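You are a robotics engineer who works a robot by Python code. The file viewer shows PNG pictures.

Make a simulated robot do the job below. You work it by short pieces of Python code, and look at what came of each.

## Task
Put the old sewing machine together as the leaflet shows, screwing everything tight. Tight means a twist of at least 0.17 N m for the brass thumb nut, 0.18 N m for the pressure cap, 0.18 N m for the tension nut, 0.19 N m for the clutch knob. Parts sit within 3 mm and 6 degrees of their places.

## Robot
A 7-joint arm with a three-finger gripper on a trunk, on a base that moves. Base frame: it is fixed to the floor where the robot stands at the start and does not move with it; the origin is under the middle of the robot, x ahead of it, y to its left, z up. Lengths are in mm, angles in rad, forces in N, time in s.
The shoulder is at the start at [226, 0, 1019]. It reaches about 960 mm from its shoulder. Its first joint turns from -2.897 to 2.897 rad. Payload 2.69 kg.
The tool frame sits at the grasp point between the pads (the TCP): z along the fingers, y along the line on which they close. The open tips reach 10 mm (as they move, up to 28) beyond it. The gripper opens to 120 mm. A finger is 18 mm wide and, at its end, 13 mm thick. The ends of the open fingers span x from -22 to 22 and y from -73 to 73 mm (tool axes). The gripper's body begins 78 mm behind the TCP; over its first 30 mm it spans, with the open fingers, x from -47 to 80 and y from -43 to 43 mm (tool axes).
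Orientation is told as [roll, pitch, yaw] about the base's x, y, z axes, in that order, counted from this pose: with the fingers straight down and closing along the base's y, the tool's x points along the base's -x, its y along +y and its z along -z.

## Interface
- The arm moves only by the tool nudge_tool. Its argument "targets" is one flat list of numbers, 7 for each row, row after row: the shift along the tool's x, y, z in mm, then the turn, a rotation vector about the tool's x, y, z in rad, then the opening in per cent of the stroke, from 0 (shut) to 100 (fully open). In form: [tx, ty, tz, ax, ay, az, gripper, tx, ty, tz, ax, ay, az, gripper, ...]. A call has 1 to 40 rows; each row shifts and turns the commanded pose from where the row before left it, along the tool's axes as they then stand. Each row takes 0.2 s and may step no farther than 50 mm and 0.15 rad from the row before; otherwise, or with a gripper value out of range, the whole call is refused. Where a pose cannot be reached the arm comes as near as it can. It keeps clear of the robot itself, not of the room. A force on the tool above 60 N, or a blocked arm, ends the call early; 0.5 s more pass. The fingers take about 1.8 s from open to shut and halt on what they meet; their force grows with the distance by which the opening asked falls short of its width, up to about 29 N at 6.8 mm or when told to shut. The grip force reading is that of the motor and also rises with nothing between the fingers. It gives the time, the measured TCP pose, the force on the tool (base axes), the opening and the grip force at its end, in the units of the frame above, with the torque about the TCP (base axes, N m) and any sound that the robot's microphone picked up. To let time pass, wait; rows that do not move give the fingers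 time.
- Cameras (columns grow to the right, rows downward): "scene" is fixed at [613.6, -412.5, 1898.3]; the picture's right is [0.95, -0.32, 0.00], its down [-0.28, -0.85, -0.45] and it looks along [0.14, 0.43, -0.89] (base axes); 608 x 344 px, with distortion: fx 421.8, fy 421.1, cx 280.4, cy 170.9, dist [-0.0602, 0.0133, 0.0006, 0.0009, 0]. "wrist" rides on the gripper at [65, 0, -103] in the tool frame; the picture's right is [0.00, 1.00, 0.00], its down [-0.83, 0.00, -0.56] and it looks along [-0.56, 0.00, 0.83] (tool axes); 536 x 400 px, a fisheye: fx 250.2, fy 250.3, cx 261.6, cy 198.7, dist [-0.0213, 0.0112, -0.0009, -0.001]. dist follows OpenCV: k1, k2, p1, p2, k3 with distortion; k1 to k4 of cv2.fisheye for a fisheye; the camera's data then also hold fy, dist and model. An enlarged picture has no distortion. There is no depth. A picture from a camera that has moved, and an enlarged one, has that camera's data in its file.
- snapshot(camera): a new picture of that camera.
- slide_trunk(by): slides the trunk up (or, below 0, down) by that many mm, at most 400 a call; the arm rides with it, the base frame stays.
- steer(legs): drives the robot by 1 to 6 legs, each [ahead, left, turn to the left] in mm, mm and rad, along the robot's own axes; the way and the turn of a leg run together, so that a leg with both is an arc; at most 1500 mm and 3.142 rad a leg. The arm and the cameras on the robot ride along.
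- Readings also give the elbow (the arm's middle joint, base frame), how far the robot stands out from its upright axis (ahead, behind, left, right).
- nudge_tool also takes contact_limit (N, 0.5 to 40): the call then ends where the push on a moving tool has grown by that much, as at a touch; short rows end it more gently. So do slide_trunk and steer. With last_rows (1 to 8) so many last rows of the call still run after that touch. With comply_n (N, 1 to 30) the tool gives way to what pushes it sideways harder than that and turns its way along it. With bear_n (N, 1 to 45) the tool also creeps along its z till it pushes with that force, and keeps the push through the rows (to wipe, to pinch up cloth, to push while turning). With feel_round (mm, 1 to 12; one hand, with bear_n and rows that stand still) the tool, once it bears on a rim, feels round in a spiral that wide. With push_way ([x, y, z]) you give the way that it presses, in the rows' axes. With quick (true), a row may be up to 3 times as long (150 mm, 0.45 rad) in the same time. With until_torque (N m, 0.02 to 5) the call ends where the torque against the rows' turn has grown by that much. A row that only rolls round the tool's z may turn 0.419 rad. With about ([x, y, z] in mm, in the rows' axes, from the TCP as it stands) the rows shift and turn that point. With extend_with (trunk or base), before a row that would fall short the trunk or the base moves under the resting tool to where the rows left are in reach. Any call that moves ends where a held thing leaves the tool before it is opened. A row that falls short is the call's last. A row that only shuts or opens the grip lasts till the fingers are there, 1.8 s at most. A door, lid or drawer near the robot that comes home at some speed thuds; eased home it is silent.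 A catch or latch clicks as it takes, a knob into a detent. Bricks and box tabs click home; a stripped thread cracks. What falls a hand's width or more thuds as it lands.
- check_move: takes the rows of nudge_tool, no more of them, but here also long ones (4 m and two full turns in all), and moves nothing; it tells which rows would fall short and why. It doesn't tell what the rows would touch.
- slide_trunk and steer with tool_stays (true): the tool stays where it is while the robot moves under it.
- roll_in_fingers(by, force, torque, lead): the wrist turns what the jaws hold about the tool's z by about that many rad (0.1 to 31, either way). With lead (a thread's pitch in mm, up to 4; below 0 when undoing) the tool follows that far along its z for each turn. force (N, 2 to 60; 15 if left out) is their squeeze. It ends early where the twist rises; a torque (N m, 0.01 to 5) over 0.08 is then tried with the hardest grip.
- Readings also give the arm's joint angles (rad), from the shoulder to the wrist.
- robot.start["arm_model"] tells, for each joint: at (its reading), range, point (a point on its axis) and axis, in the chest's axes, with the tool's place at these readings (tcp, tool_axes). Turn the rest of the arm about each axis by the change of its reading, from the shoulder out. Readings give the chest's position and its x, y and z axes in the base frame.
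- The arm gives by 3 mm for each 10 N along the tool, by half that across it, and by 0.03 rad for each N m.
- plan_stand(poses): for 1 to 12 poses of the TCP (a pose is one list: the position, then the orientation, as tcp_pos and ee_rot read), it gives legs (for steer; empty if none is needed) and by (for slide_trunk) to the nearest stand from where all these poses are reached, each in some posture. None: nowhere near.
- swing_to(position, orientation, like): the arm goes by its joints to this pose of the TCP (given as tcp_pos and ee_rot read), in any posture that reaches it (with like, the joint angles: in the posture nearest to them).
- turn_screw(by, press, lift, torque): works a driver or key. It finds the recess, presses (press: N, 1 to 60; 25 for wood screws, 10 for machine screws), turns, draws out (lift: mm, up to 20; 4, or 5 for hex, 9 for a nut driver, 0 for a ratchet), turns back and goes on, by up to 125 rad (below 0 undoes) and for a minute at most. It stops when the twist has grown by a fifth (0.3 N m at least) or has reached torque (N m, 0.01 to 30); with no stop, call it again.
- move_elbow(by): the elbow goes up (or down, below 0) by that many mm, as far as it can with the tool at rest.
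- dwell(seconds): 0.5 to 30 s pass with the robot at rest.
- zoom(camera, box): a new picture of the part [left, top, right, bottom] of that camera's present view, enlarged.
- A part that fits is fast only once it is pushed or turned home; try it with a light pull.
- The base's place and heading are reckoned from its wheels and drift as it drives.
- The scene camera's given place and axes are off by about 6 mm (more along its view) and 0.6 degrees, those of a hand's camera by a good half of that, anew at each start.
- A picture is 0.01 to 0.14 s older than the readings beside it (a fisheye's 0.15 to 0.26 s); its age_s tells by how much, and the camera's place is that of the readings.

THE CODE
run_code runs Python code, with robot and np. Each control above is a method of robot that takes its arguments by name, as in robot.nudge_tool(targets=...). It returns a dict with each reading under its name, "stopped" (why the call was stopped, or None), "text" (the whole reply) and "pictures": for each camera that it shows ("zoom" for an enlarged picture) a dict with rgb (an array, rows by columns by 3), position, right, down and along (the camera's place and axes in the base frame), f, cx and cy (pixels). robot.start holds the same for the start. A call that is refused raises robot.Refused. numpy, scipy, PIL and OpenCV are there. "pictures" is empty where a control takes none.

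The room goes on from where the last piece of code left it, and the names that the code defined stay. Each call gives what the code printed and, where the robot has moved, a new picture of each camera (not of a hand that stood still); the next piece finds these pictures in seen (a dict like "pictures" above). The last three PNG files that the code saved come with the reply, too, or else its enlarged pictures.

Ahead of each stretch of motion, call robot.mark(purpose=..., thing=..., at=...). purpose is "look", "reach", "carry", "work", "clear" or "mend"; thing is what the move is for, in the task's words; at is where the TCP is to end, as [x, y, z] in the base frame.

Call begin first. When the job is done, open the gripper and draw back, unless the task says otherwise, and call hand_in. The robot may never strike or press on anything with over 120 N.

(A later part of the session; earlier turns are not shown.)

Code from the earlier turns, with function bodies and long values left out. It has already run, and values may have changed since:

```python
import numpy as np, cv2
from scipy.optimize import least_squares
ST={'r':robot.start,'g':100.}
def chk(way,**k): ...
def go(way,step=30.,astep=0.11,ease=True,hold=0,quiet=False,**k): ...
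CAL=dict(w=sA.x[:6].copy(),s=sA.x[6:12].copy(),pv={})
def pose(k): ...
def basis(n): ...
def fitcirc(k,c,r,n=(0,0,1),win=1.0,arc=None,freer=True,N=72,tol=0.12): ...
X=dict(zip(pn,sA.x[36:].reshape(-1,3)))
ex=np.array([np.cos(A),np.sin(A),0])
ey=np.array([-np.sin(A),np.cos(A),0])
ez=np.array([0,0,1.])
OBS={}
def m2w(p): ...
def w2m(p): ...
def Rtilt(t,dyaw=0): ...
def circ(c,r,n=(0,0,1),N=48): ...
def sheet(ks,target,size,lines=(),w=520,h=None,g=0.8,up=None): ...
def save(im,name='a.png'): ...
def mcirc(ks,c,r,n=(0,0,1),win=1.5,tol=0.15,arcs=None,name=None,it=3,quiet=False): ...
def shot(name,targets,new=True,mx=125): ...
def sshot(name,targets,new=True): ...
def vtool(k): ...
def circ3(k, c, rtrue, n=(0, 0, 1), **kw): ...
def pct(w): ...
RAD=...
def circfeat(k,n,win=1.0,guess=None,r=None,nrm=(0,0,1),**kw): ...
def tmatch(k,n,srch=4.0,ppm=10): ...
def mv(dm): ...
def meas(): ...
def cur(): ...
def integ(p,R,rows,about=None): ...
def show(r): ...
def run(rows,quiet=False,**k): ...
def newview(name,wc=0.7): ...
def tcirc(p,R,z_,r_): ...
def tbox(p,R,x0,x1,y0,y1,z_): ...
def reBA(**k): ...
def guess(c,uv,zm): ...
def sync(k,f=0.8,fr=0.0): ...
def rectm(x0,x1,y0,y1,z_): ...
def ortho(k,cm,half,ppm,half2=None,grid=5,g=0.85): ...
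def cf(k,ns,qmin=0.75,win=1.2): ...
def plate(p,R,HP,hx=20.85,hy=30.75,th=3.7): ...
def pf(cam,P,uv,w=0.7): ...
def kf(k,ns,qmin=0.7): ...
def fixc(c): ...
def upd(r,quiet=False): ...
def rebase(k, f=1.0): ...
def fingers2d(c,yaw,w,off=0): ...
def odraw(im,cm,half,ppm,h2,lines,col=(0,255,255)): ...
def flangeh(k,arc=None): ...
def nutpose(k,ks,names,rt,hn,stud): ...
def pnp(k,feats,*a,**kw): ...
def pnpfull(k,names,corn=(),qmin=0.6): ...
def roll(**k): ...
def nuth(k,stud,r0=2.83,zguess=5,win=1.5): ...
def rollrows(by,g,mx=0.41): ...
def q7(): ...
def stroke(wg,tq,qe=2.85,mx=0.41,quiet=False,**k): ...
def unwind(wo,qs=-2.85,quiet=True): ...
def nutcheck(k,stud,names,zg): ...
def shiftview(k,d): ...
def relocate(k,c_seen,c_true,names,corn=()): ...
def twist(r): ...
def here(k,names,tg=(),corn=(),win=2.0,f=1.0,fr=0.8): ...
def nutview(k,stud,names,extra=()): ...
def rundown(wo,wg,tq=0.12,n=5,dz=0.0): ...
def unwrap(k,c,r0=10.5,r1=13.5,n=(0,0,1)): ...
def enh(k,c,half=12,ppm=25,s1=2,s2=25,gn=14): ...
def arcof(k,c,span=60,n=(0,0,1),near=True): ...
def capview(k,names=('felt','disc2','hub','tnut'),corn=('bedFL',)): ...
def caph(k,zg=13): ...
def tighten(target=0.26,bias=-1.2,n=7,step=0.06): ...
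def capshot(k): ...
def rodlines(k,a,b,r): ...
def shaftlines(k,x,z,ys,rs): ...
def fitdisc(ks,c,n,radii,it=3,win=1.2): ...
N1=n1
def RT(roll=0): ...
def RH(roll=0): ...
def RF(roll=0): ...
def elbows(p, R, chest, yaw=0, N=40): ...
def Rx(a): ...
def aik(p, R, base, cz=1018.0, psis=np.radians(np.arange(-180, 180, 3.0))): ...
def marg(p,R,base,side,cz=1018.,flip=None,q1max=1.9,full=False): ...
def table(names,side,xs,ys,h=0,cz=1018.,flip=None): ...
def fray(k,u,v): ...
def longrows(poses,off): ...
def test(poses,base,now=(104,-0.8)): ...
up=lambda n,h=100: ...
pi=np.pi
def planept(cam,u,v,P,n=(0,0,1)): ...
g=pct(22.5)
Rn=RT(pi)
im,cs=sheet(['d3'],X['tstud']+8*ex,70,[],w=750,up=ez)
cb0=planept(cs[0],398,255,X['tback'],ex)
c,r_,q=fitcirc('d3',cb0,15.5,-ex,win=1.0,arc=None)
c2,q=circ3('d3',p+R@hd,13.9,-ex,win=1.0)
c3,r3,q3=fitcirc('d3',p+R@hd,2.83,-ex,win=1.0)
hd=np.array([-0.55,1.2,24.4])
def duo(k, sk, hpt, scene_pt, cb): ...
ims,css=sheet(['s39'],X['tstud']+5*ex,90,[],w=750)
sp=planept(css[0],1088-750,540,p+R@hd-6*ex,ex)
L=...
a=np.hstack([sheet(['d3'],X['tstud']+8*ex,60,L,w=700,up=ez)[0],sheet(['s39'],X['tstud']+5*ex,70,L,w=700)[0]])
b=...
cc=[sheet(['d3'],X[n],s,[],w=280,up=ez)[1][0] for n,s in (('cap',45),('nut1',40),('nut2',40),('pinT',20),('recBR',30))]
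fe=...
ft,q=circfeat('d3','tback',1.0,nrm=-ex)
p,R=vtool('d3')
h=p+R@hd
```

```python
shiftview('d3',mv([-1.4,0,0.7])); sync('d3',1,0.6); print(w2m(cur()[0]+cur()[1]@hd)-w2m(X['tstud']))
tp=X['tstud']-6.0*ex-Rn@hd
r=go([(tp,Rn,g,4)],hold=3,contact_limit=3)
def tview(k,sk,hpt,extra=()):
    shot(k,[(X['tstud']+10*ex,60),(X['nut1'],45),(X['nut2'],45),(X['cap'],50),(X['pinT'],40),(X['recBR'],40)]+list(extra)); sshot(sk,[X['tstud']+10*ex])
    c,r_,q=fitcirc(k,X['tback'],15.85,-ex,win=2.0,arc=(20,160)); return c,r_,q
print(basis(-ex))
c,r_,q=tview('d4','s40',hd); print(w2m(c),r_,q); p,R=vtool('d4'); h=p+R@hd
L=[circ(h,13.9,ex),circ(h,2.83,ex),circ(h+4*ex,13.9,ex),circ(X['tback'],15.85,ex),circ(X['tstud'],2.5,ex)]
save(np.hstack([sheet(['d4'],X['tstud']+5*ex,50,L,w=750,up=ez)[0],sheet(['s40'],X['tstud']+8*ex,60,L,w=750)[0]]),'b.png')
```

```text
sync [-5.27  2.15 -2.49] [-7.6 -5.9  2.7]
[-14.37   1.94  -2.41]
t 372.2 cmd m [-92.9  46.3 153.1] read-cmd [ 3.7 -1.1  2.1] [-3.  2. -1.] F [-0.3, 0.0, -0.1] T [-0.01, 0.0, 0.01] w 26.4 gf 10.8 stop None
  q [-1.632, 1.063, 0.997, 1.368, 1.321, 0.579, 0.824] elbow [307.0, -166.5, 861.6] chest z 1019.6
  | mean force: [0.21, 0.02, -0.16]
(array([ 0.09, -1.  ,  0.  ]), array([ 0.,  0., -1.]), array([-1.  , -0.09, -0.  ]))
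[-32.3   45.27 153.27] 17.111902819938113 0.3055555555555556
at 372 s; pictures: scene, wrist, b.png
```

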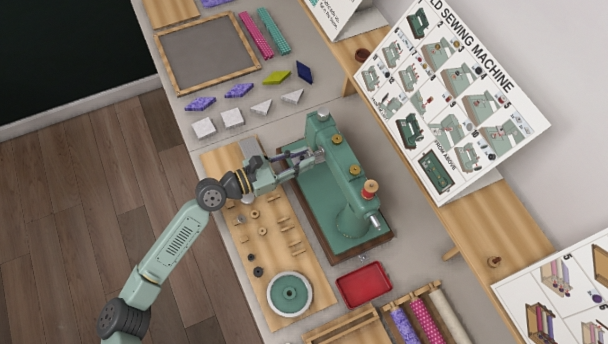

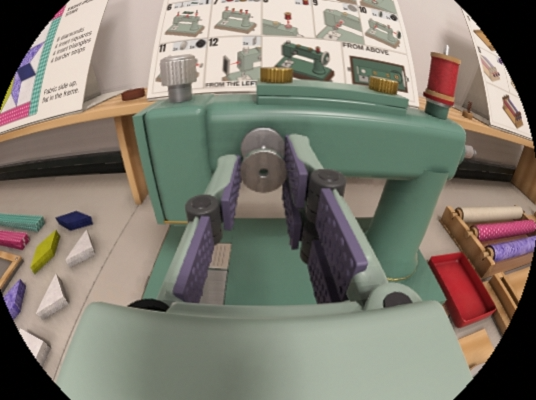

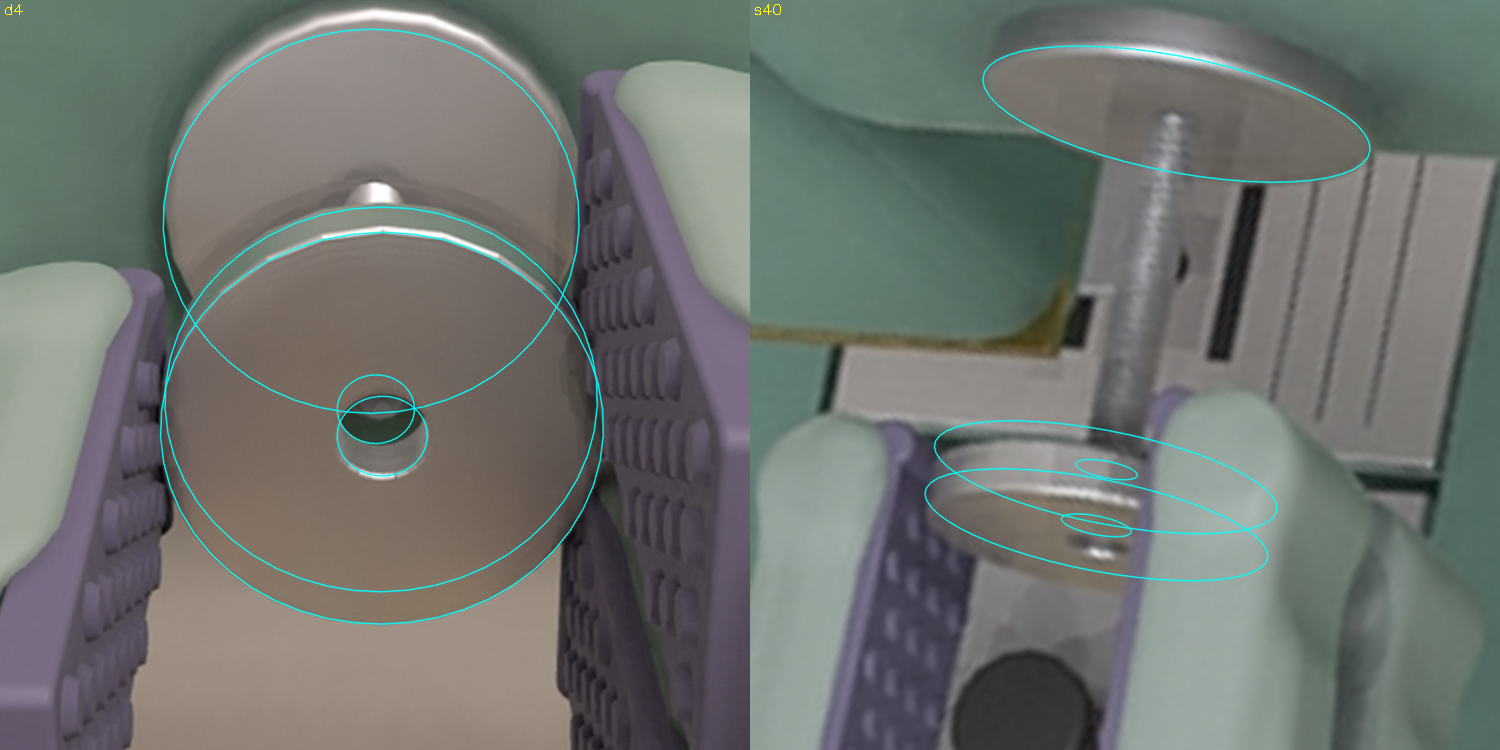

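```python
c,r_,q=fitcirc('d4',X['tback']+1.1*ez,15.6,-ex,win=0.9,arc=(170,370)); print(w2m(c),r_,q)
c_,r2,q2=fitcirc('d3',X['tback'],15.6,-ex,win=0.9,arc=(170,370)); print('d3',w2m(c_),r2,q2)
ims,css=sheet(['s40'],X['tstud']+8*ex,60,[],w=750)
sp=planept(css[0],1096-750,545,h-1.6*ex,ex); print(w2m(sp))
h=duo('d4','s40',hd,sp,c); print('disc face - stud tip',w2m(h)-w2m(X['tstud']))
L=[circ(h,13.9,ex),circ(h,2.83,ex),circ(h+4*ex,2.83,ex),circ(h+4*ex,13.9,ex),circ(X['tback'],15.7,ex),circ(X['tstud'],2.0,ex)]+rodlines('s40',X['tstud'],X['tback'],2.5)
a=np.hstack([sheet(['d4'],h,14,L[1:3]+[L[5]],w=500,up=ez,g=0.6)[0],sheet(['d4'],h,14,[],w=500,up=ez,g=0.6)[0],sheet(['s40'],h+4*ex,36,L,w=750,h=500)[0]])
save(a,'a.png')
```

```text
[-32.3   44.86 153.9 ] 15.811455536437196 0.6666666666666666
d3 [-32.3   44.94 152.37] 16.075662455797122 0.7361111111111112
[-68.98  44.51 152.97]
shift [-1.36  0.22 -0.86] res 0.5
disc face - stud tip [-6.24 -0.12 -0.25]
at 372 s; pictures: a.png
```

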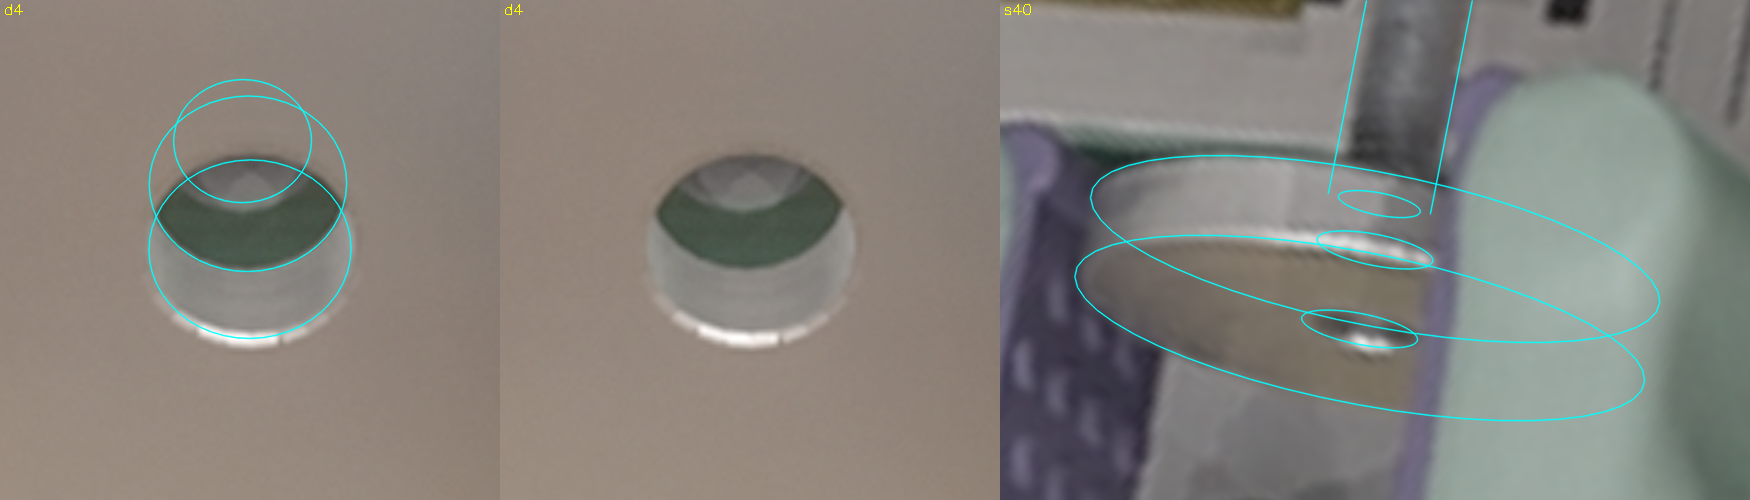

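```python
sync('d4',1,0.3)
t2=X['tback']-3.6*ex-Rn@hd
r=go([(cur()[0]+8*ex,Rn,g,3),(t2-5*ex,Rn,g,5),(t2,Rn,g,2.5)],ease=False,hold=3,contact_limit=4)
c,r_,q=tview('d5','s41',hd); p,R=vtool('d5'); h=p+R@hd; print(w2m(h)-w2m(X['tback']))
L=[circ(X['tback']-4*ex,13.9,ex),circ(X['tback'],15.85,ex),circ(X['tstud'],2.5,ex)]
save(np.hstack([sheet(['d5'],X['tback']-8*ex,60,L,w=750,up=ez)[0],sheet(['s41'],X['tback']-10*ex,60,L,w=750)[0]]),'b.png')
```

```text
sync [-0.24 -0.12 -0.24] [-0.9  0.6 -0.3]
t 374.6 cmd m [-58.8  44.3 155. ] read-cmd [0. 0. 0.] [0. 0. 0.] F [-0.9, -0.1, -0.6] T [0.03, 0.03, -0.02] w 26.4 gf 10.6 stop stopped in row 9: the force on the tool changed by as much as was asked; the commanded pose now lies on the row's line, as far along as the tool got
  q [-1.552, 1.089, 0.976, 1.283, 1.306, 0.562, 0.857] elbow [330.4, -166.1, 870.2] chest z 1019.6
  | stopped in row 9: the force on the tool changed by as much as was asked; the commanded pose now lies on the row's line, as far along as the tool got
[-2.08 -2.01  1.88]
at 375 s; pictures: scene, wrist, b.png
```

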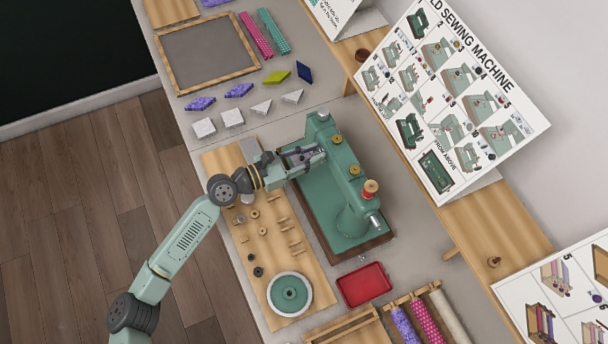

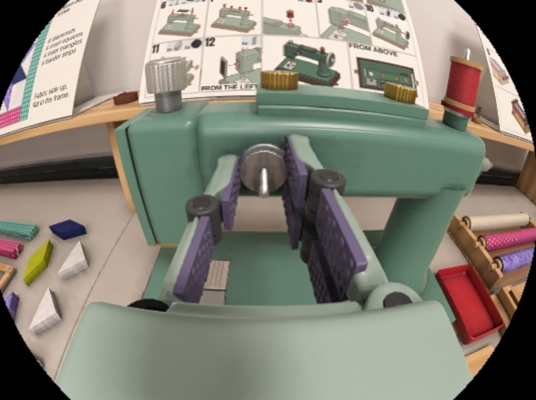

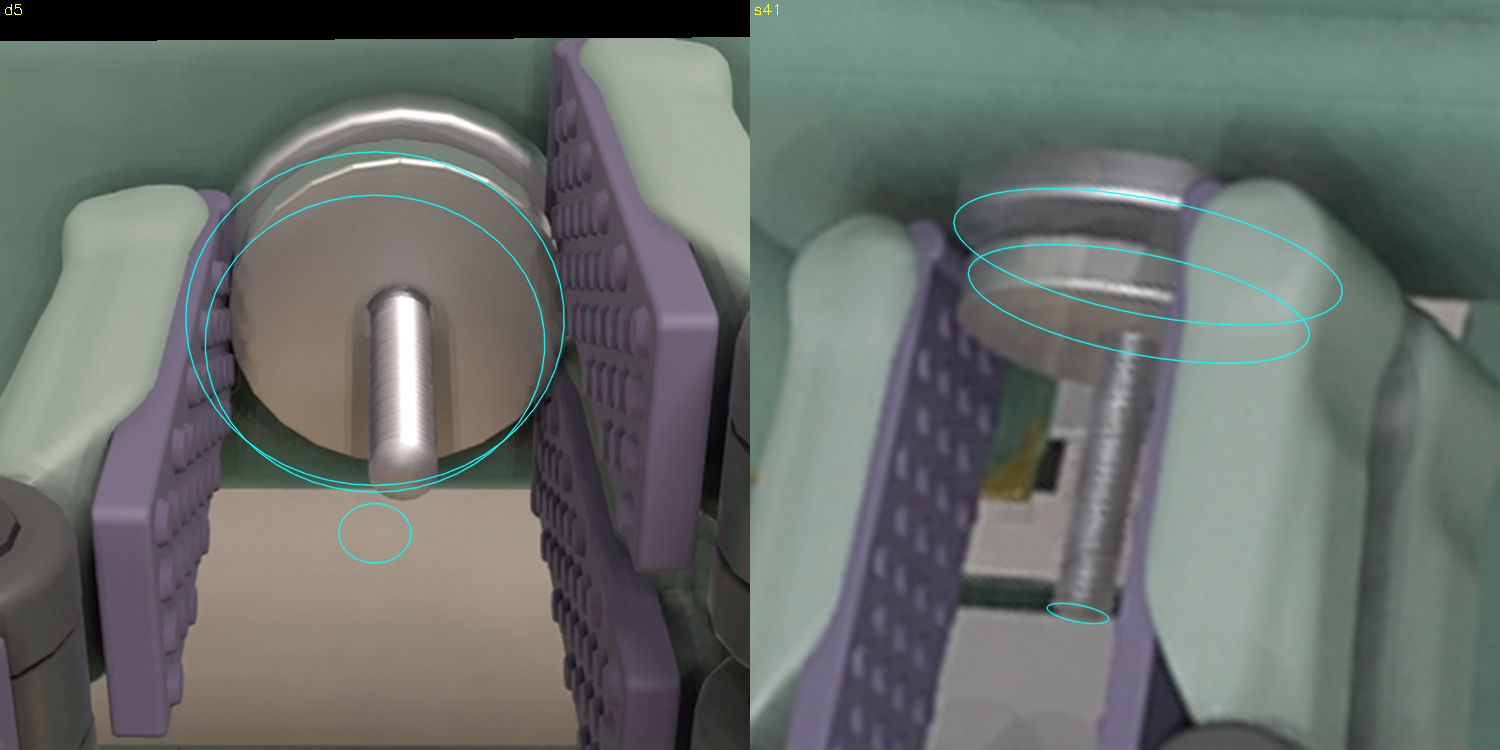

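```python
shiftview('d5',X['tback']-6.6*ex-h); p,R=vtool('d5')
c,r_,q=fitcirc('d5',X['tback'],15.8,-ex,win=1.2,arc=(205,335)); print(w2m(c),r_,q)
sync('d5',1,0.0)
th=np.radians(13); Rp=Rtilt(th,pi); mid1=X['disc1']-2*N1; hd1=np.array([-0.3,0.7,27.3]); tp1=mid1-Rp@hd1
tips=[tp1+Rp@[x,14,30] for x in (-22.5,0,22.5)]; print('tip heights',[round(w2m(t)[2],1) for t in tips])
g=pct(36); p0=cur()[0]; hov=tp1-30*Rp[:,2]
way=[(p0-48*ex,None,g,18),(m2w([-205,38,110]),Rtilt(-0.75,pi),g,40),(hov-25*Rp[:,2],Rp,g,35),(hov,Rp,g,18)]
t=chk(way,astep=0.14)
if 'every row' in t:
    robot.mark(purpose='clear',thing='first tension disc',at=[float(v) for v in p0-48*ex])
    r=run([[0,0,0,0,0,0,g]],quiet=True)
    robot.mark(purpose='reach',thing='second tension disc',at=[float(v) for v in tp1])
    r=go(way,astep=0.14,hold=3)
    k='d6'; names=['tnut','hub','tspring']
    shot(k,[(X['disc1'],60),(X['tnut'],50),(X['hub'],60),(X['tspring'],40),(X['knob'],60),(m2w([-227,-25,-43]),40),(m2w([-227,30,-43]),40)])
    sshot('s42',[X['tback']-10*ex])
    c,r_,q=fitcirc(k,X['disc1'],13.95,N1,win=3.0,tol=0.2); print(w2m(c),r_,q)
    L=[circ(X['disc1'],13.95,N1),circ(c,r_,N1),circ(X['tback']-4*ex,13.9,ex)]
    save(np.hstack([sheet([k],X['disc1'],70,L,w=700)[0],sheet(['s42'],X['tback']-10*ex,60,L,w=700)[0]]),'a.png')
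```

```text
[-32.3   44.58 153.95] 14.251589448286223 0.625
sync [-4.52  2.01 -1.88] [-0.  0.  0.]
tip heights [np.float64(-43.3), np.float64(-48.4), np.float64(-53.4)]
every row is in reach
t 379.6 cmd m [-253.8   31.7   10.1] read-cmd [ 4.9 -1.3  1.3] [5. 0. 2.] F [-0.5, 0.2, -0.3] T [0.04, -0.01, -0.01] w 36.7 gf 0.2 stop None
  q [-1.384, 1.689, 1.672, 0.97, 1.492, 1.768, 0.328] elbow [394.8, -147.3, 1058.1] chest z 1019.6
  | mean force: [0.12, -0.08, -0.12]
[-266.71   31.16  -43.45] 13.74361707092793 1.0
at 380 s; pictures: scene, wrist, a.png
```

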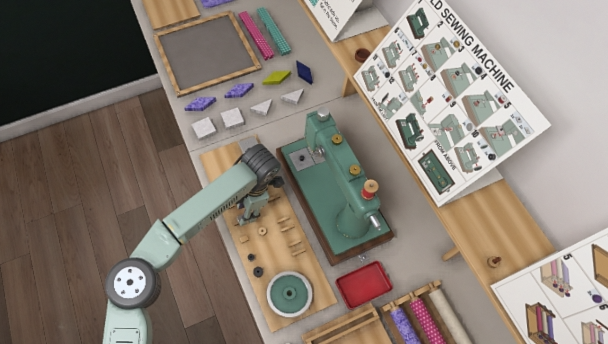

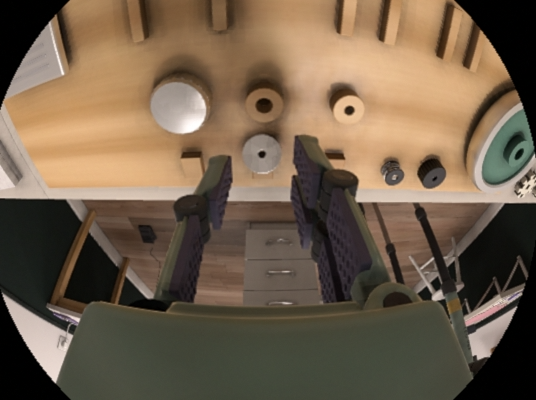

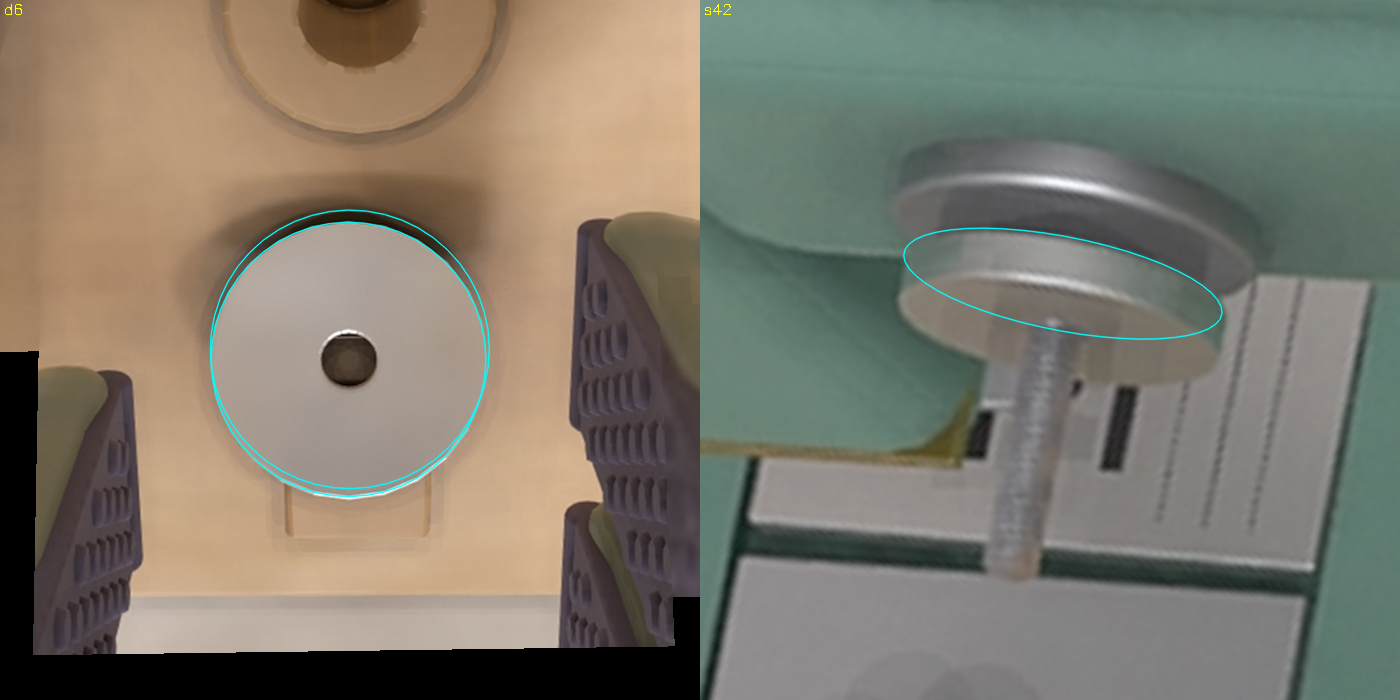

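```python
c,r_=mcirc(['d1','d2','f2','e2'],m2w([-227.2,-24.9,-43]),3.6,win=1.2,name='hold2'); RAD['hold2']=r_
c,r_=mcirc(['d1','d2','e2'],m2w([-227.2,30.1,-43]),12.0,win=1.2,name='hold1'); RAD['hold1']=r_
c,r_=mcirc(['d1','d2','f2','f1'],X['tspring'],2.87,win=0.8,name='tspring'); RAD['tspring']=r_
c,r_=mcirc(['d1','d2','f2','f1','e2'],X['knob'],18.5,win=1.5,tol=0.2); 
c,r_=mcirc(['d1','d2','f2','f1','e2'],X['tnut'],2.86,win=0.8); 
c,r_=mcirc(['d1','d2','m3','m4'],X['hub'],15.7,win=1.0); 
L=[circ(X[n],RAD[n]) for n in ('hold1','hold2','tspring')]+[circ(X['knob'],18.5),circ(X['tspring'],9)]
save(np.hstack([sheet(['d2'],X[n],50,L,w=400)[0] for n in ('hold1','hold2','knob')]+[sheet(['f2'],X['tspring'],36,L,w=400)[0]]),'b.png')
```

```text
hold2 m [-227.08  -24.97  -43.1 ] r 3.56 [('d1', np.float64(3.6), np.float64(0.9), np.float64(0.23)), ('d2', np.float64(3.54), np.float64(0.0), np.float64(0.03)), ('f2', np.float64(3.54), np.float64(0.53), np.float64(0.18)), ('e2', np.float64(3.55), np.float64(1.0), np.float64(0.2))]
hold1 m [-223.31   30.29  -42.06] r 15.17 [('d1', np.float64(14.32), np.float64(0.6), np.float64(1.06)), ('d2', np.float64(16.85), np.float64(0.29), np.float64(1.88)), ('e2', np.float64(14.34), np.float64(0.42), np.float64(1.32))]
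tspring m [-283.67  -81.02  -43.16] r 2.92 [('d1', np.float64(3.01), np.float64(0.75), np.float64(0.16)), ('d2', np.float64(2.89), np.float64(0.75), np.float64(0.1)), ('f2', np.float64(2.94), np.float64(0.96), np.float64(0.09)), ('f1', np.float64(2.84), np.float64(0.88), np.float64(0.03))]
None m [-226.84   85.3   -41.77] r 18.88 [('d1', np.float64(19.07), np.float64(1.0), np.float64(0.69)), ('d2', np.float64(19.09), np.float64(0.99), np.float64(0.72)), ('f2', np.float64(18.9), np.float64(0.92), np.float64(0.71)), ('f1', np.float64(18.9), np.float64(0.89), np.float64(0.7)), ('e2', np.float64(18.44), np.float64(0.96), np.float64(0.39))]
None m [-281.26 -124.97  -41.88] r 2.91 [('d1', np.float64(3.19), np.float64(0.74), np.float64(0.21)), ('d2', np.float64(2.86), np.float64(0.85), np.float64(0.11)), ('f2', np.float64(2.8), np.float64(1.0), np.float64(0.16)), ('f1', np.float64(2.8), np.float64(1.0), np.float64(0.14)), ('e2', np.float64(2.91), np.float64(0.0), np.float64(0.01))]
None m [-230.27 -211.92  -28.02] r 15.92 [('d1', np.float64(15.91), np.float64(1.0), np.float64(0.02)), ('d2', np.float64(15.91), np.float64(1.0), np.float64(0.05)), ('m3', np.float64(15.94), np.float64(1.0), np.float64(0.03)), ('m4', np.float64(15.94), np.float64(1.0), np.float64(0.04))]
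at 380 s; pictures: b.png
```

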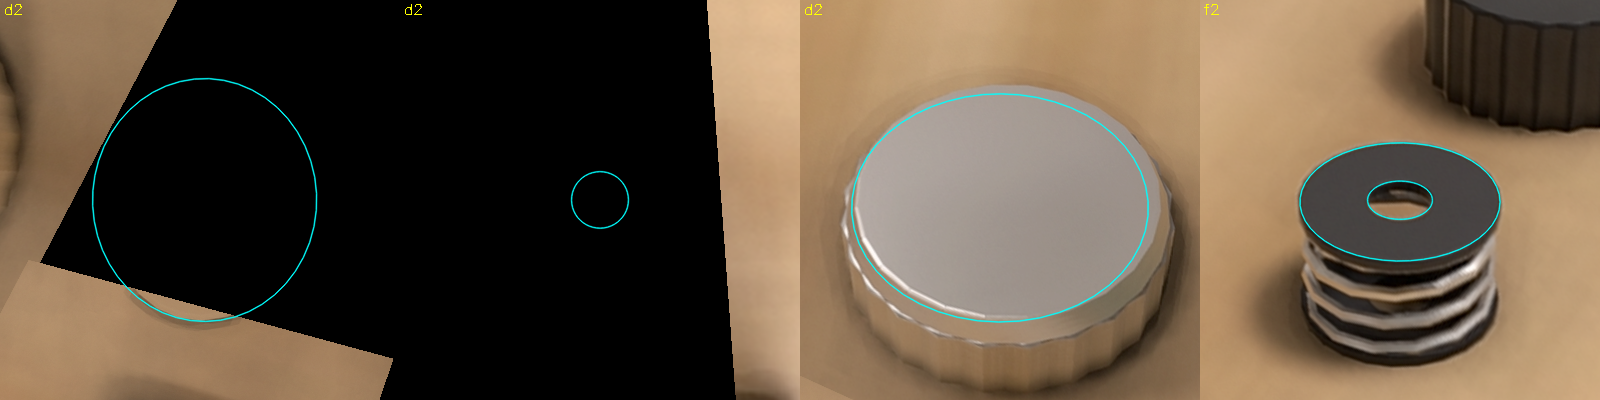

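```python
for key in [key for key in OBS if key[1] in ('hold1','hold2')]: OBS.pop(key)
c,r_=mcirc(['d1','e2','m3'],m2w([-227.1,-24.95,-43]),3.56,win=0.8,name='hold2'); RAD['hold2']=r_
c,r_=mcirc(['d1','e2','m3'],m2w([-227.2,30.1,-43]),5.3,win=1.0,name='hold1'); RAD['hold1']=r_
c,r_=mcirc(['d1','d2','f2','f1'],m2w([-227.2,85,-39.3]),18.5,win=0.7,tol=0.15,name='knobT'); RAD['knobT']=r_
X['hubO']=X['hub']=m2w([-230.27,-211.92,-28.0]); RAD['hubO']=15.92; X['tspringO']=X['tspring']; RAD['tspringO']=9.0
k='d6'; c,r_,q=fitcirc(k,X['disc1'],13.95,N1,win=2.0,tol=0.2); shiftview(k,X['disc1']-c)
names=['tnut','hub','hubO','tspring','hold1','hold2','knobT']
for it in range(2): s=pnp(k,cf(k,names,win=1.5,qmin=0.6)+[circfeat(k,'disc1',1.2,r=13.8,nrm=N1)[0]],3,0.005,quiet=True)
p,R=vtool(k); print(len(s.fun),np.abs(s.fun[6:]).max(),w2m(p),R.T@(mid1-p)); 
c1,n1,rr1=fitdisc(['d6','d1','d2','e1','e2','o1'],X['disc1'],N1,[13.9,2.83],win=0.8)
```

```text
hold2 m [-227.09  -24.89  -43.01] r 3.56 [('d1', np.float64(3.6), np.float64(0.9), np.float64(0.24)), ('e2', np.float64(3.55), np.float64(1.0), np.float64(0.2)), ('m3', np.float64(3.54), np.float64(1.0), np.float64(0.15))]
hold1 m [-226.93   30.3   -42.62] r 5.34 [('d1', np.float64(5.39), np.float64(1.0), np.float64(0.29)), ('e2', np.float64(5.33), np.float64(1.0), np.float64(0.3)), ('m3', np.float64(5.31), np.float64(1.0), np.float64(0.27))]
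knobT m [-226.23   84.88  -40.4 ] r 18.91 [('d1', np.float64(18.91), np.float64(0.99), np.float64(0.24)), ('d2', np.float64(18.85), np.float64(0.97), np.float64(0.47)), ('f2', np.float64(18.91), np.float64(0.76), np.float64(0.38)), ('f1', np.float64(18.98), np.float64(0.65), np.float64(0.22))]
33 5.6671574308793105 [-250.2    31.14   11.49] [-3.47  0.42 59.47]
c [-265.61   31.31  -43.81] n [ 0.54 -0.02  0.84] tilt 32.9 r [14.06  2.75] inl 0.77
at 380 s; pictures: none, as the robot has not moved
```

```python
sync('d6',1,0.7); g=ST['g']
r=go([(tp1-8*Rp[:,2],Rp,g,5),(tp1,Rp,g,3)],ease=False,hold=3,contact_limit=3)
k='d7'; shot(k,[(X['disc1'],60),(X['tnut'],50),(X['hub'],60),(X['tspring'],40),(X['knob'],60),(X['hold1'],40),(X['hold2'],40)])
c,r_,q=fitcirc(k,X['disc1'],13.9,N1,win=2.5,tol=0.2); shiftview(k,X['disc1']-c); print(r_,q)
for it in range(2): s=pnp(k,cf(k,['tnut','hub','tspring','hold2'],win=1.5,qmin=0.6)+[circfeat(k,'disc1',1.2,r=13.9,nrm=N1)[0]],3,0.005,quiet=True)
p,R=vtool(k); print(len(s.fun),np.abs(s.fun[6:]).max(),w2m(p),R.T@(mid1-p)); sync(k,1,0.7)
sshot('s43',[X['disc1']])
save(np.hstack([sheet([k],X['disc1'],70,[circ(X['disc1'],13.9,N1)],w=700)[0],sheet(['s43'],X['disc1'],80,[circ(X['disc1'],13.9,N1)],w=700)[0]]),'a.png')
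```

```text
sync [ 3.58 -0.59  1.41] [6.4 0.7 3.2]
t 382.0 cmd m [-260.5   31.7  -19.1] read-cmd [ 2.  -1.3 -0.8] [-3.  1.  2.] F [0.2, 0.5, 0.4] T [0.05, 0.01, -0.02] w 36.7 gf 0.1 stop None
  q [-1.414, 1.651, 1.691, 1.009, 1.506, 1.73, 0.318] elbow [385.9, -146.1, 1045.7] chest z 1019.6
  | mean force: [0.02, -0.09, -0.11]
13.876794134522601 0.9722222222222222
16 0.5606791761162538 [-259.95   31.9   -19.56] [-0.8   0.82 27.03]
sync [ 0.57  0.16 -0.41] [-0.9  5.5  4. ]
at 382 s; pictures: scene, wrist, a.png
```

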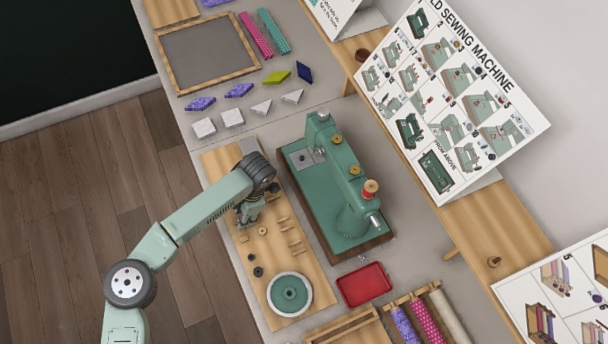

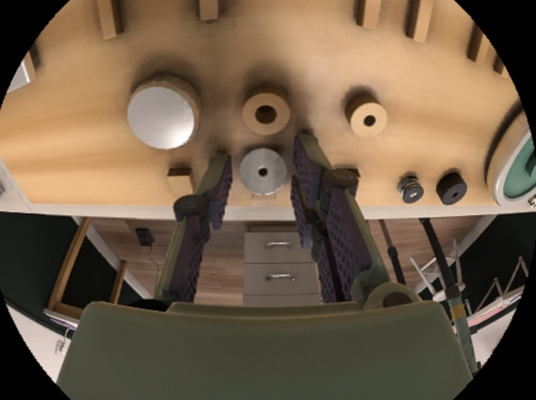

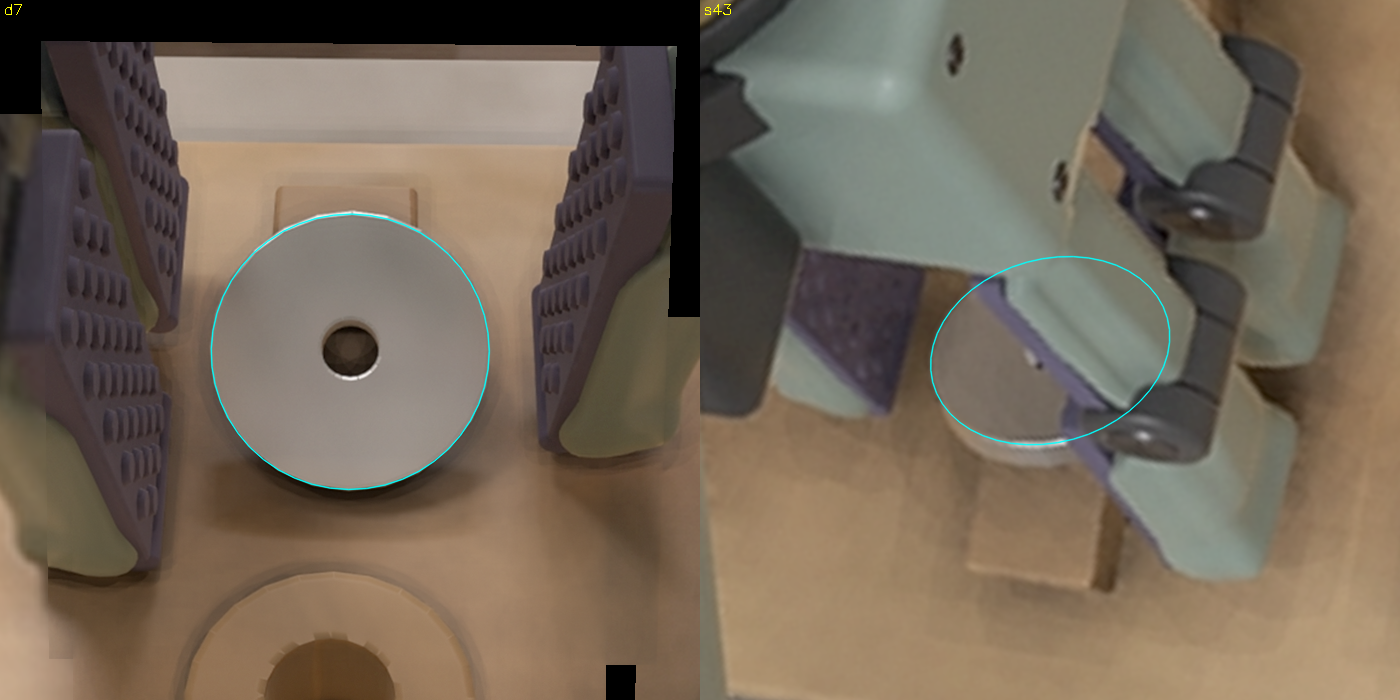

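```python
g=pct(23); r=run([[0,0,0,0,0,0,g]]+[[0,0,0,0,0,0,g]])
k='d8'; shot(k,[(X['disc1'],50),(X['tnut'],50),(X['hub'],60),(X['tspring'],40),(X['hold2'],40)]); CAL['pv'][k]=CAL['pv']['d7'].copy()
s=pnp(k,cf(k,['tnut','hub','tspring','hold2'],win=1.5,qmin=0.6),3,0.005,quiet=True); sshot('s44',[X['disc1']])
p,R=vtool(k); c,r_,q=fitcirc(k,X['disc1'],13.9,N1,win=1.5,tol=0.2); print(w2m(p),w2m(c),r_,q)
L=[circ(c,13.9,N1),circ(c,2.83,N1),circ(c-4*N1,2.83,N1)]
save(np.hstack([sheet([k],c,50,L,w=600)[0],sheet([k],c,10,L,w=400,h=600,g=0.6)[0],sheet(['s44'],c,60,L,w=600)[0]]),'b.png')
```

```text
t 383.2 cmd m [-260.    31.9  -19.6] read-cmd [ 1.4 -1.4 -0.4] [-2. -3. -0.] F [0.1, 0.6, 0.5] T [0.01, 0.01, 0.0] w 26.5 gf 10.5 stop None
  q [-1.414, 1.651, 1.691, 1.009, 1.506, 1.73, 0.318] elbow [385.9, -146.1, 1045.7] chest z 1019.6
  | mean force: [0.14, 0.15, -0.05]
[-259.85   32.13  -19.43] [-265.74   30.87  -44.09] 13.994143054278243 0.875
at 383 s; pictures: scene, wrist, b.png
```

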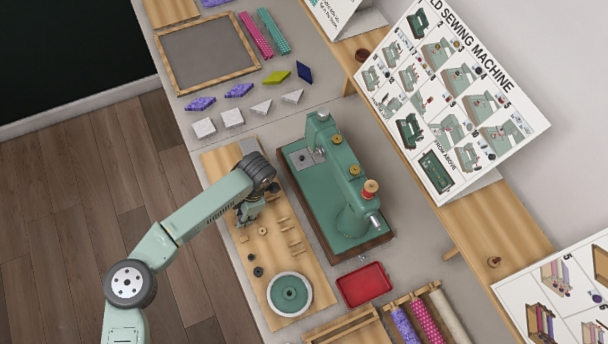

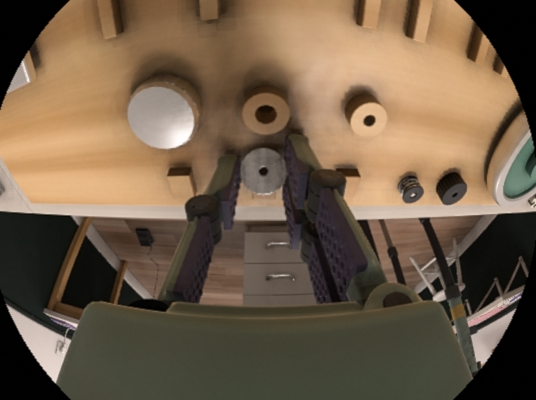

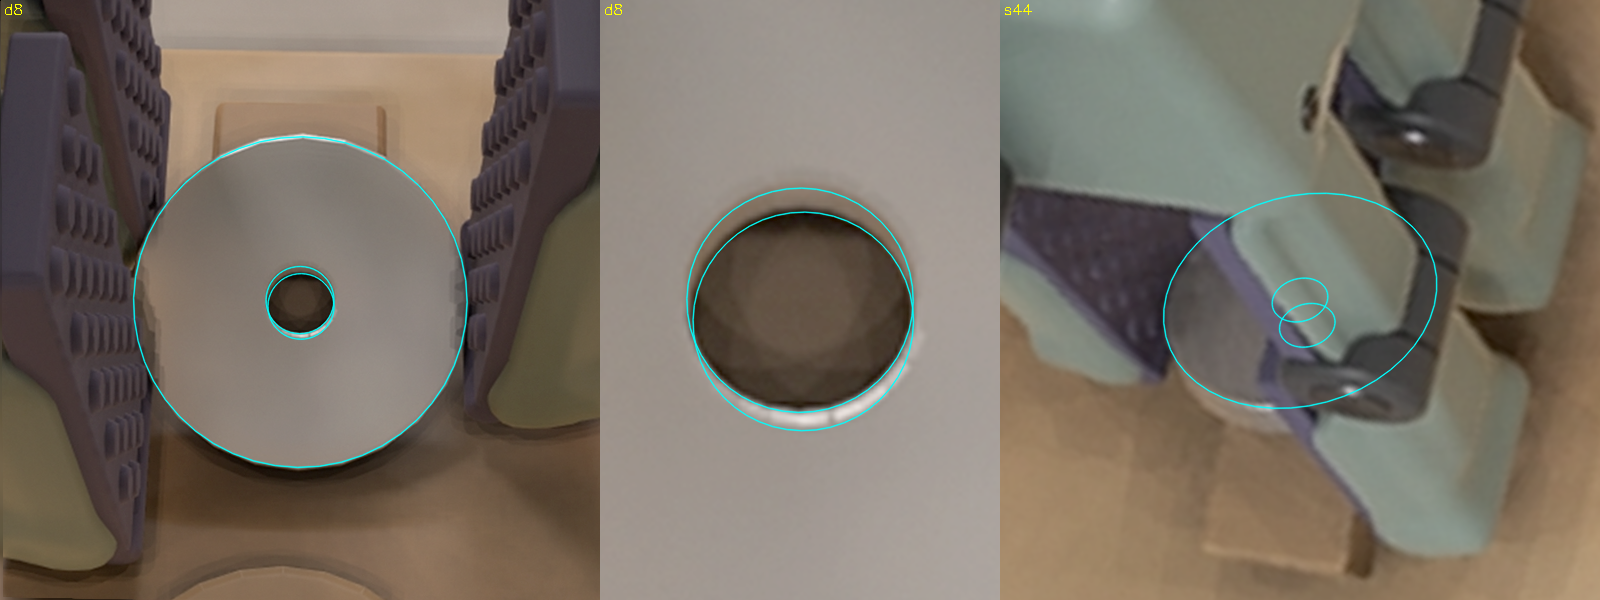

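```python
sync('d8',0.8,0.3); hd=R.T@(c-p); nt=R.T@N1; print(hd,nt)
dl=np.radians(18.8); Rn=Rtilt(-pi/2-dl,pi); print('normal',[(Rn@nt)@v for v in (ex,ey,ez)])
TC=mv([4.2,-1.2,1.9])   # the hand lands this much short when level
tp=X['tstud']-(4+4.5)*ex-Rn@hd+TC; p0=cur()[0]
way=[(p0+mv([3,0,30]),Rp,g,14),(m2w([-215,38,100]),Rtilt(-0.85,pi),g,40),(tp-30*ex,Rn,g,35),(tp,Rn,g,12)]
t=chk(way,astep=0.14)
if 'every row' in t:
    robot.mark(purpose='carry',thing='second tension disc',at=[float(v) for v in X['tback']-8*ex-Rn@hd])
    r=go(way,astep=0.14,hold=3); ST['cmd']=(cur()[0]-TC,cur()[1])
    c,r_,q=tview('d9','s45',hd); p,R=vtool('d9'); h=p+R@hd; n=R@nt
    L=[circ(h,13.9,n),circ(h,2.83,n),circ(h-4*n,13.9,n),circ(X['tback'],15.85,ex),circ(X['tstud'],1.45,ex)]
    save(np.hstack([sheet(['d9'],X['tstud']+5*ex,50,L,w=750,up=ez)[0],sheet(['s45'],X['tstud']+8*ex,60,L,w=750)[0]]),'a.png')
```

```text
sync [0.1  0.23 0.13] [-1.8 -2.6  0.6]
[-0.15  1.18 25.35] [ 0.34  0.01 -0.94]
normal [np.float64(-0.999762772869586), np.float64(-0.011353186993932014), np.float64(0.018587714469435496)]
every row is in reach
t 388.1 cmd m [-90.9  45.1 146.5] read-cmd [-0.7 -1.5 -0.6] [ 0. -4. -3.] F [0.3, 0.2, -0.3] T [0.01, -0.02, -0.01] w 26.5 gf 10.6 stop None
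  q [-1.459, 0.82, 0.696, 1.279, 0.962, 0.611, 1.433] elbow [349.4, -215.3, 795.1] chest z 1019.6
  | mean force: [-0.34, 0.43, -0.37]
at 388 s; pictures: scene, wrist, a.png
```

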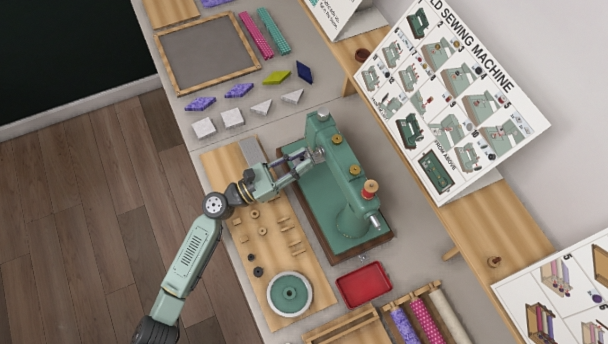

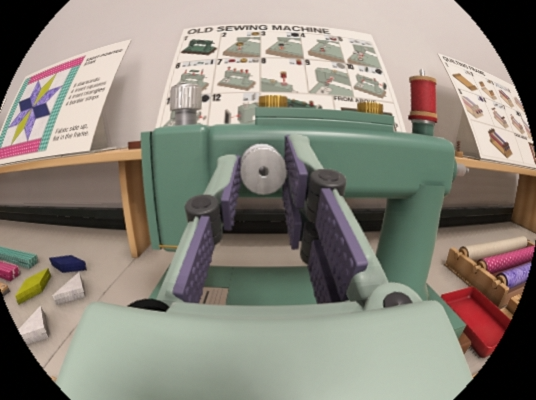

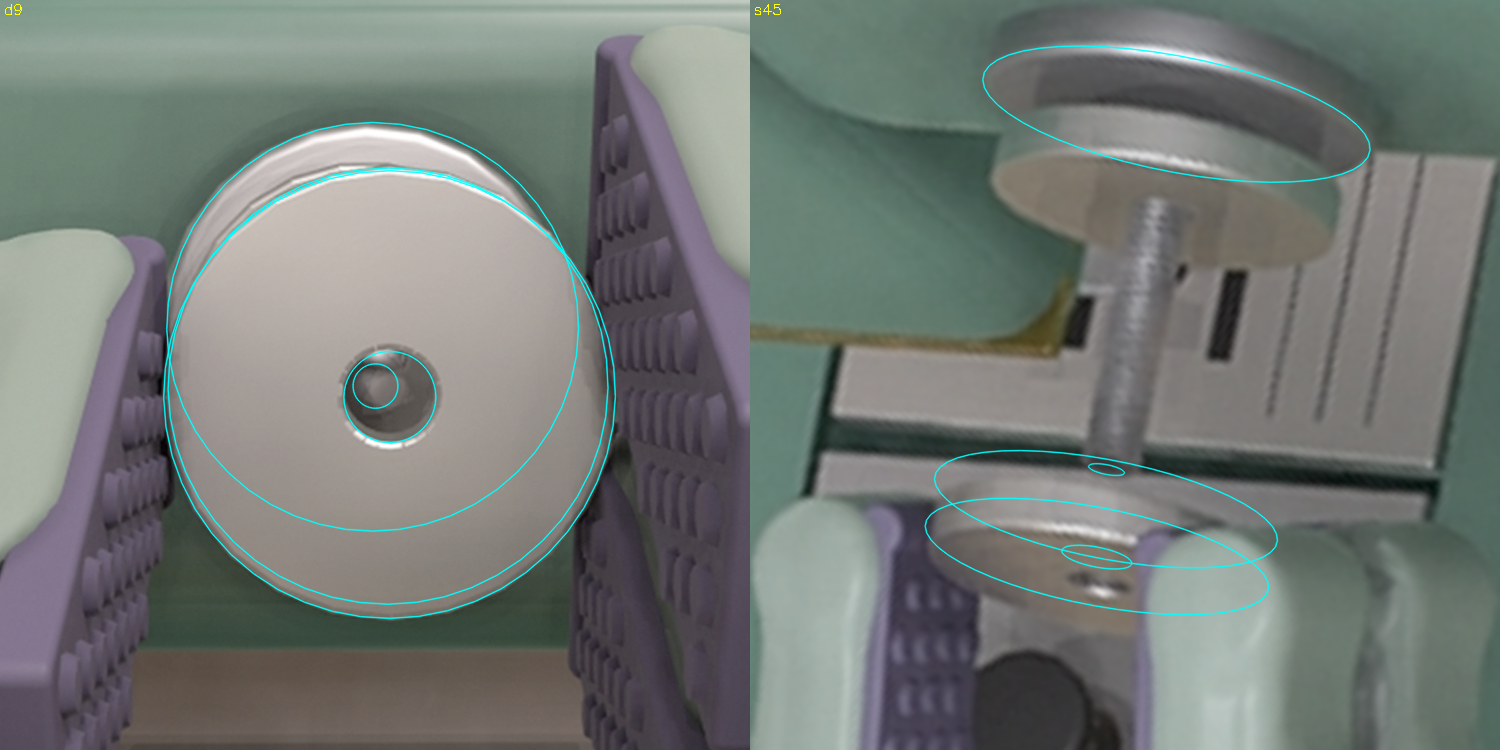

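```python
c,r_,q=fitcirc('d9',X['tback'],15.7,-ex,win=0.7,arc=(190,310),freer=False); print(w2m(c),r_,q)
c2,r2,q2=fitcirc('d9',h,2.9,n,win=0.6); print(R.T@(c2-p),r2,q2); hd=R.T@(c2-p)
ims,css=sheet(['s45'],X['tstud']+8*ex,60,[],w=750); sp=planept(css[0],1097-750,583,h-2*ex,ex)
h=duo('d9','s45',hd,sp,c); print('disc face - stud tip',w2m(h)-w2m(X['tstud']))
ct,rt,qt=fitcirc('d9',X['tstud'],1.45,-ex,win=0.5); print('tip',w2m(ct)-w2m(X['tstud']),rt,qt)
```

```text
[-32.3   45.18 152.1 ] 15.699957293406428 0.8333333333333334
[-0.02  1.31 25.4 ] 2.9891943286460267 0.9027777777777778
shift [-2.32 -0.18  0.64] res 1.6
disc face - stud tip [-9.77 -1.15  1.2 ]
tip [-0.    0.12  0.12] 1.8109257700226185 0.6805555555555556
at 388 s; pictures: none, as the robot has not moved
```

```python
sync('d9',1,0.3)
t1=X['tstud']-5.5*ex-Rn@hd; t2=X['tback']-7.3*ex-Rn@hd
r=go([(t1,Rn,g,4.6),(t1+6*ex,Rn,g,3),(t2-6*ex,Rn,g,5),(t2,Rn,g,2)],ease=False,hold=3,contact_limit=4)
c,r_,q=tview('d10','s46',hd); p,R=vtool('d10'); h=p+R@hd; print(w2m(h)-w2m(X['tback']))
L=[circ(X['tback']-4*ex,13.9,ex),circ(X['tback']-8*ex,13.9,ex),circ(X['tback'],15.85,ex),circ(X['tstud'],2.5,ex)]
save(np.hstack([sheet(['d10'],X['tback']-8*ex,60,L,w=750,up=ez)[0],sheet(['s46'],X['tback']-10*ex,60,L,w=750)[0]]),'b.png')
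```

```text
sync [-1.26 -0.99  1.04] [ 0.  -1.1 -0.9]
t 390.6 cmd m [-61.4  44.8 146.3] read-cmd [0. 0. 0.] [0. 0. 0.] F [-0.4, 0.2, 0.1] T [0.0, -0.04, 0.01] w 26.5 gf 10.0 stop stopped in row 10: the force on the tool changed by as much as was asked; the commanded pose now lies on the row's line, as far along as the tool got
  q [-1.372, 0.86, 0.653, 1.18, 0.929, 0.609, 1.497] elbow [374.5, -210.1, 808.1] chest z 1019.7
  | stopped in row 10: the force on the tool changed by as much as was asked; the commanded pose now lies on the row's line, as far along as the tool got
[-5.06 -1.62  2.06]
at 391 s; pictures: scene, wrist, b.png
```

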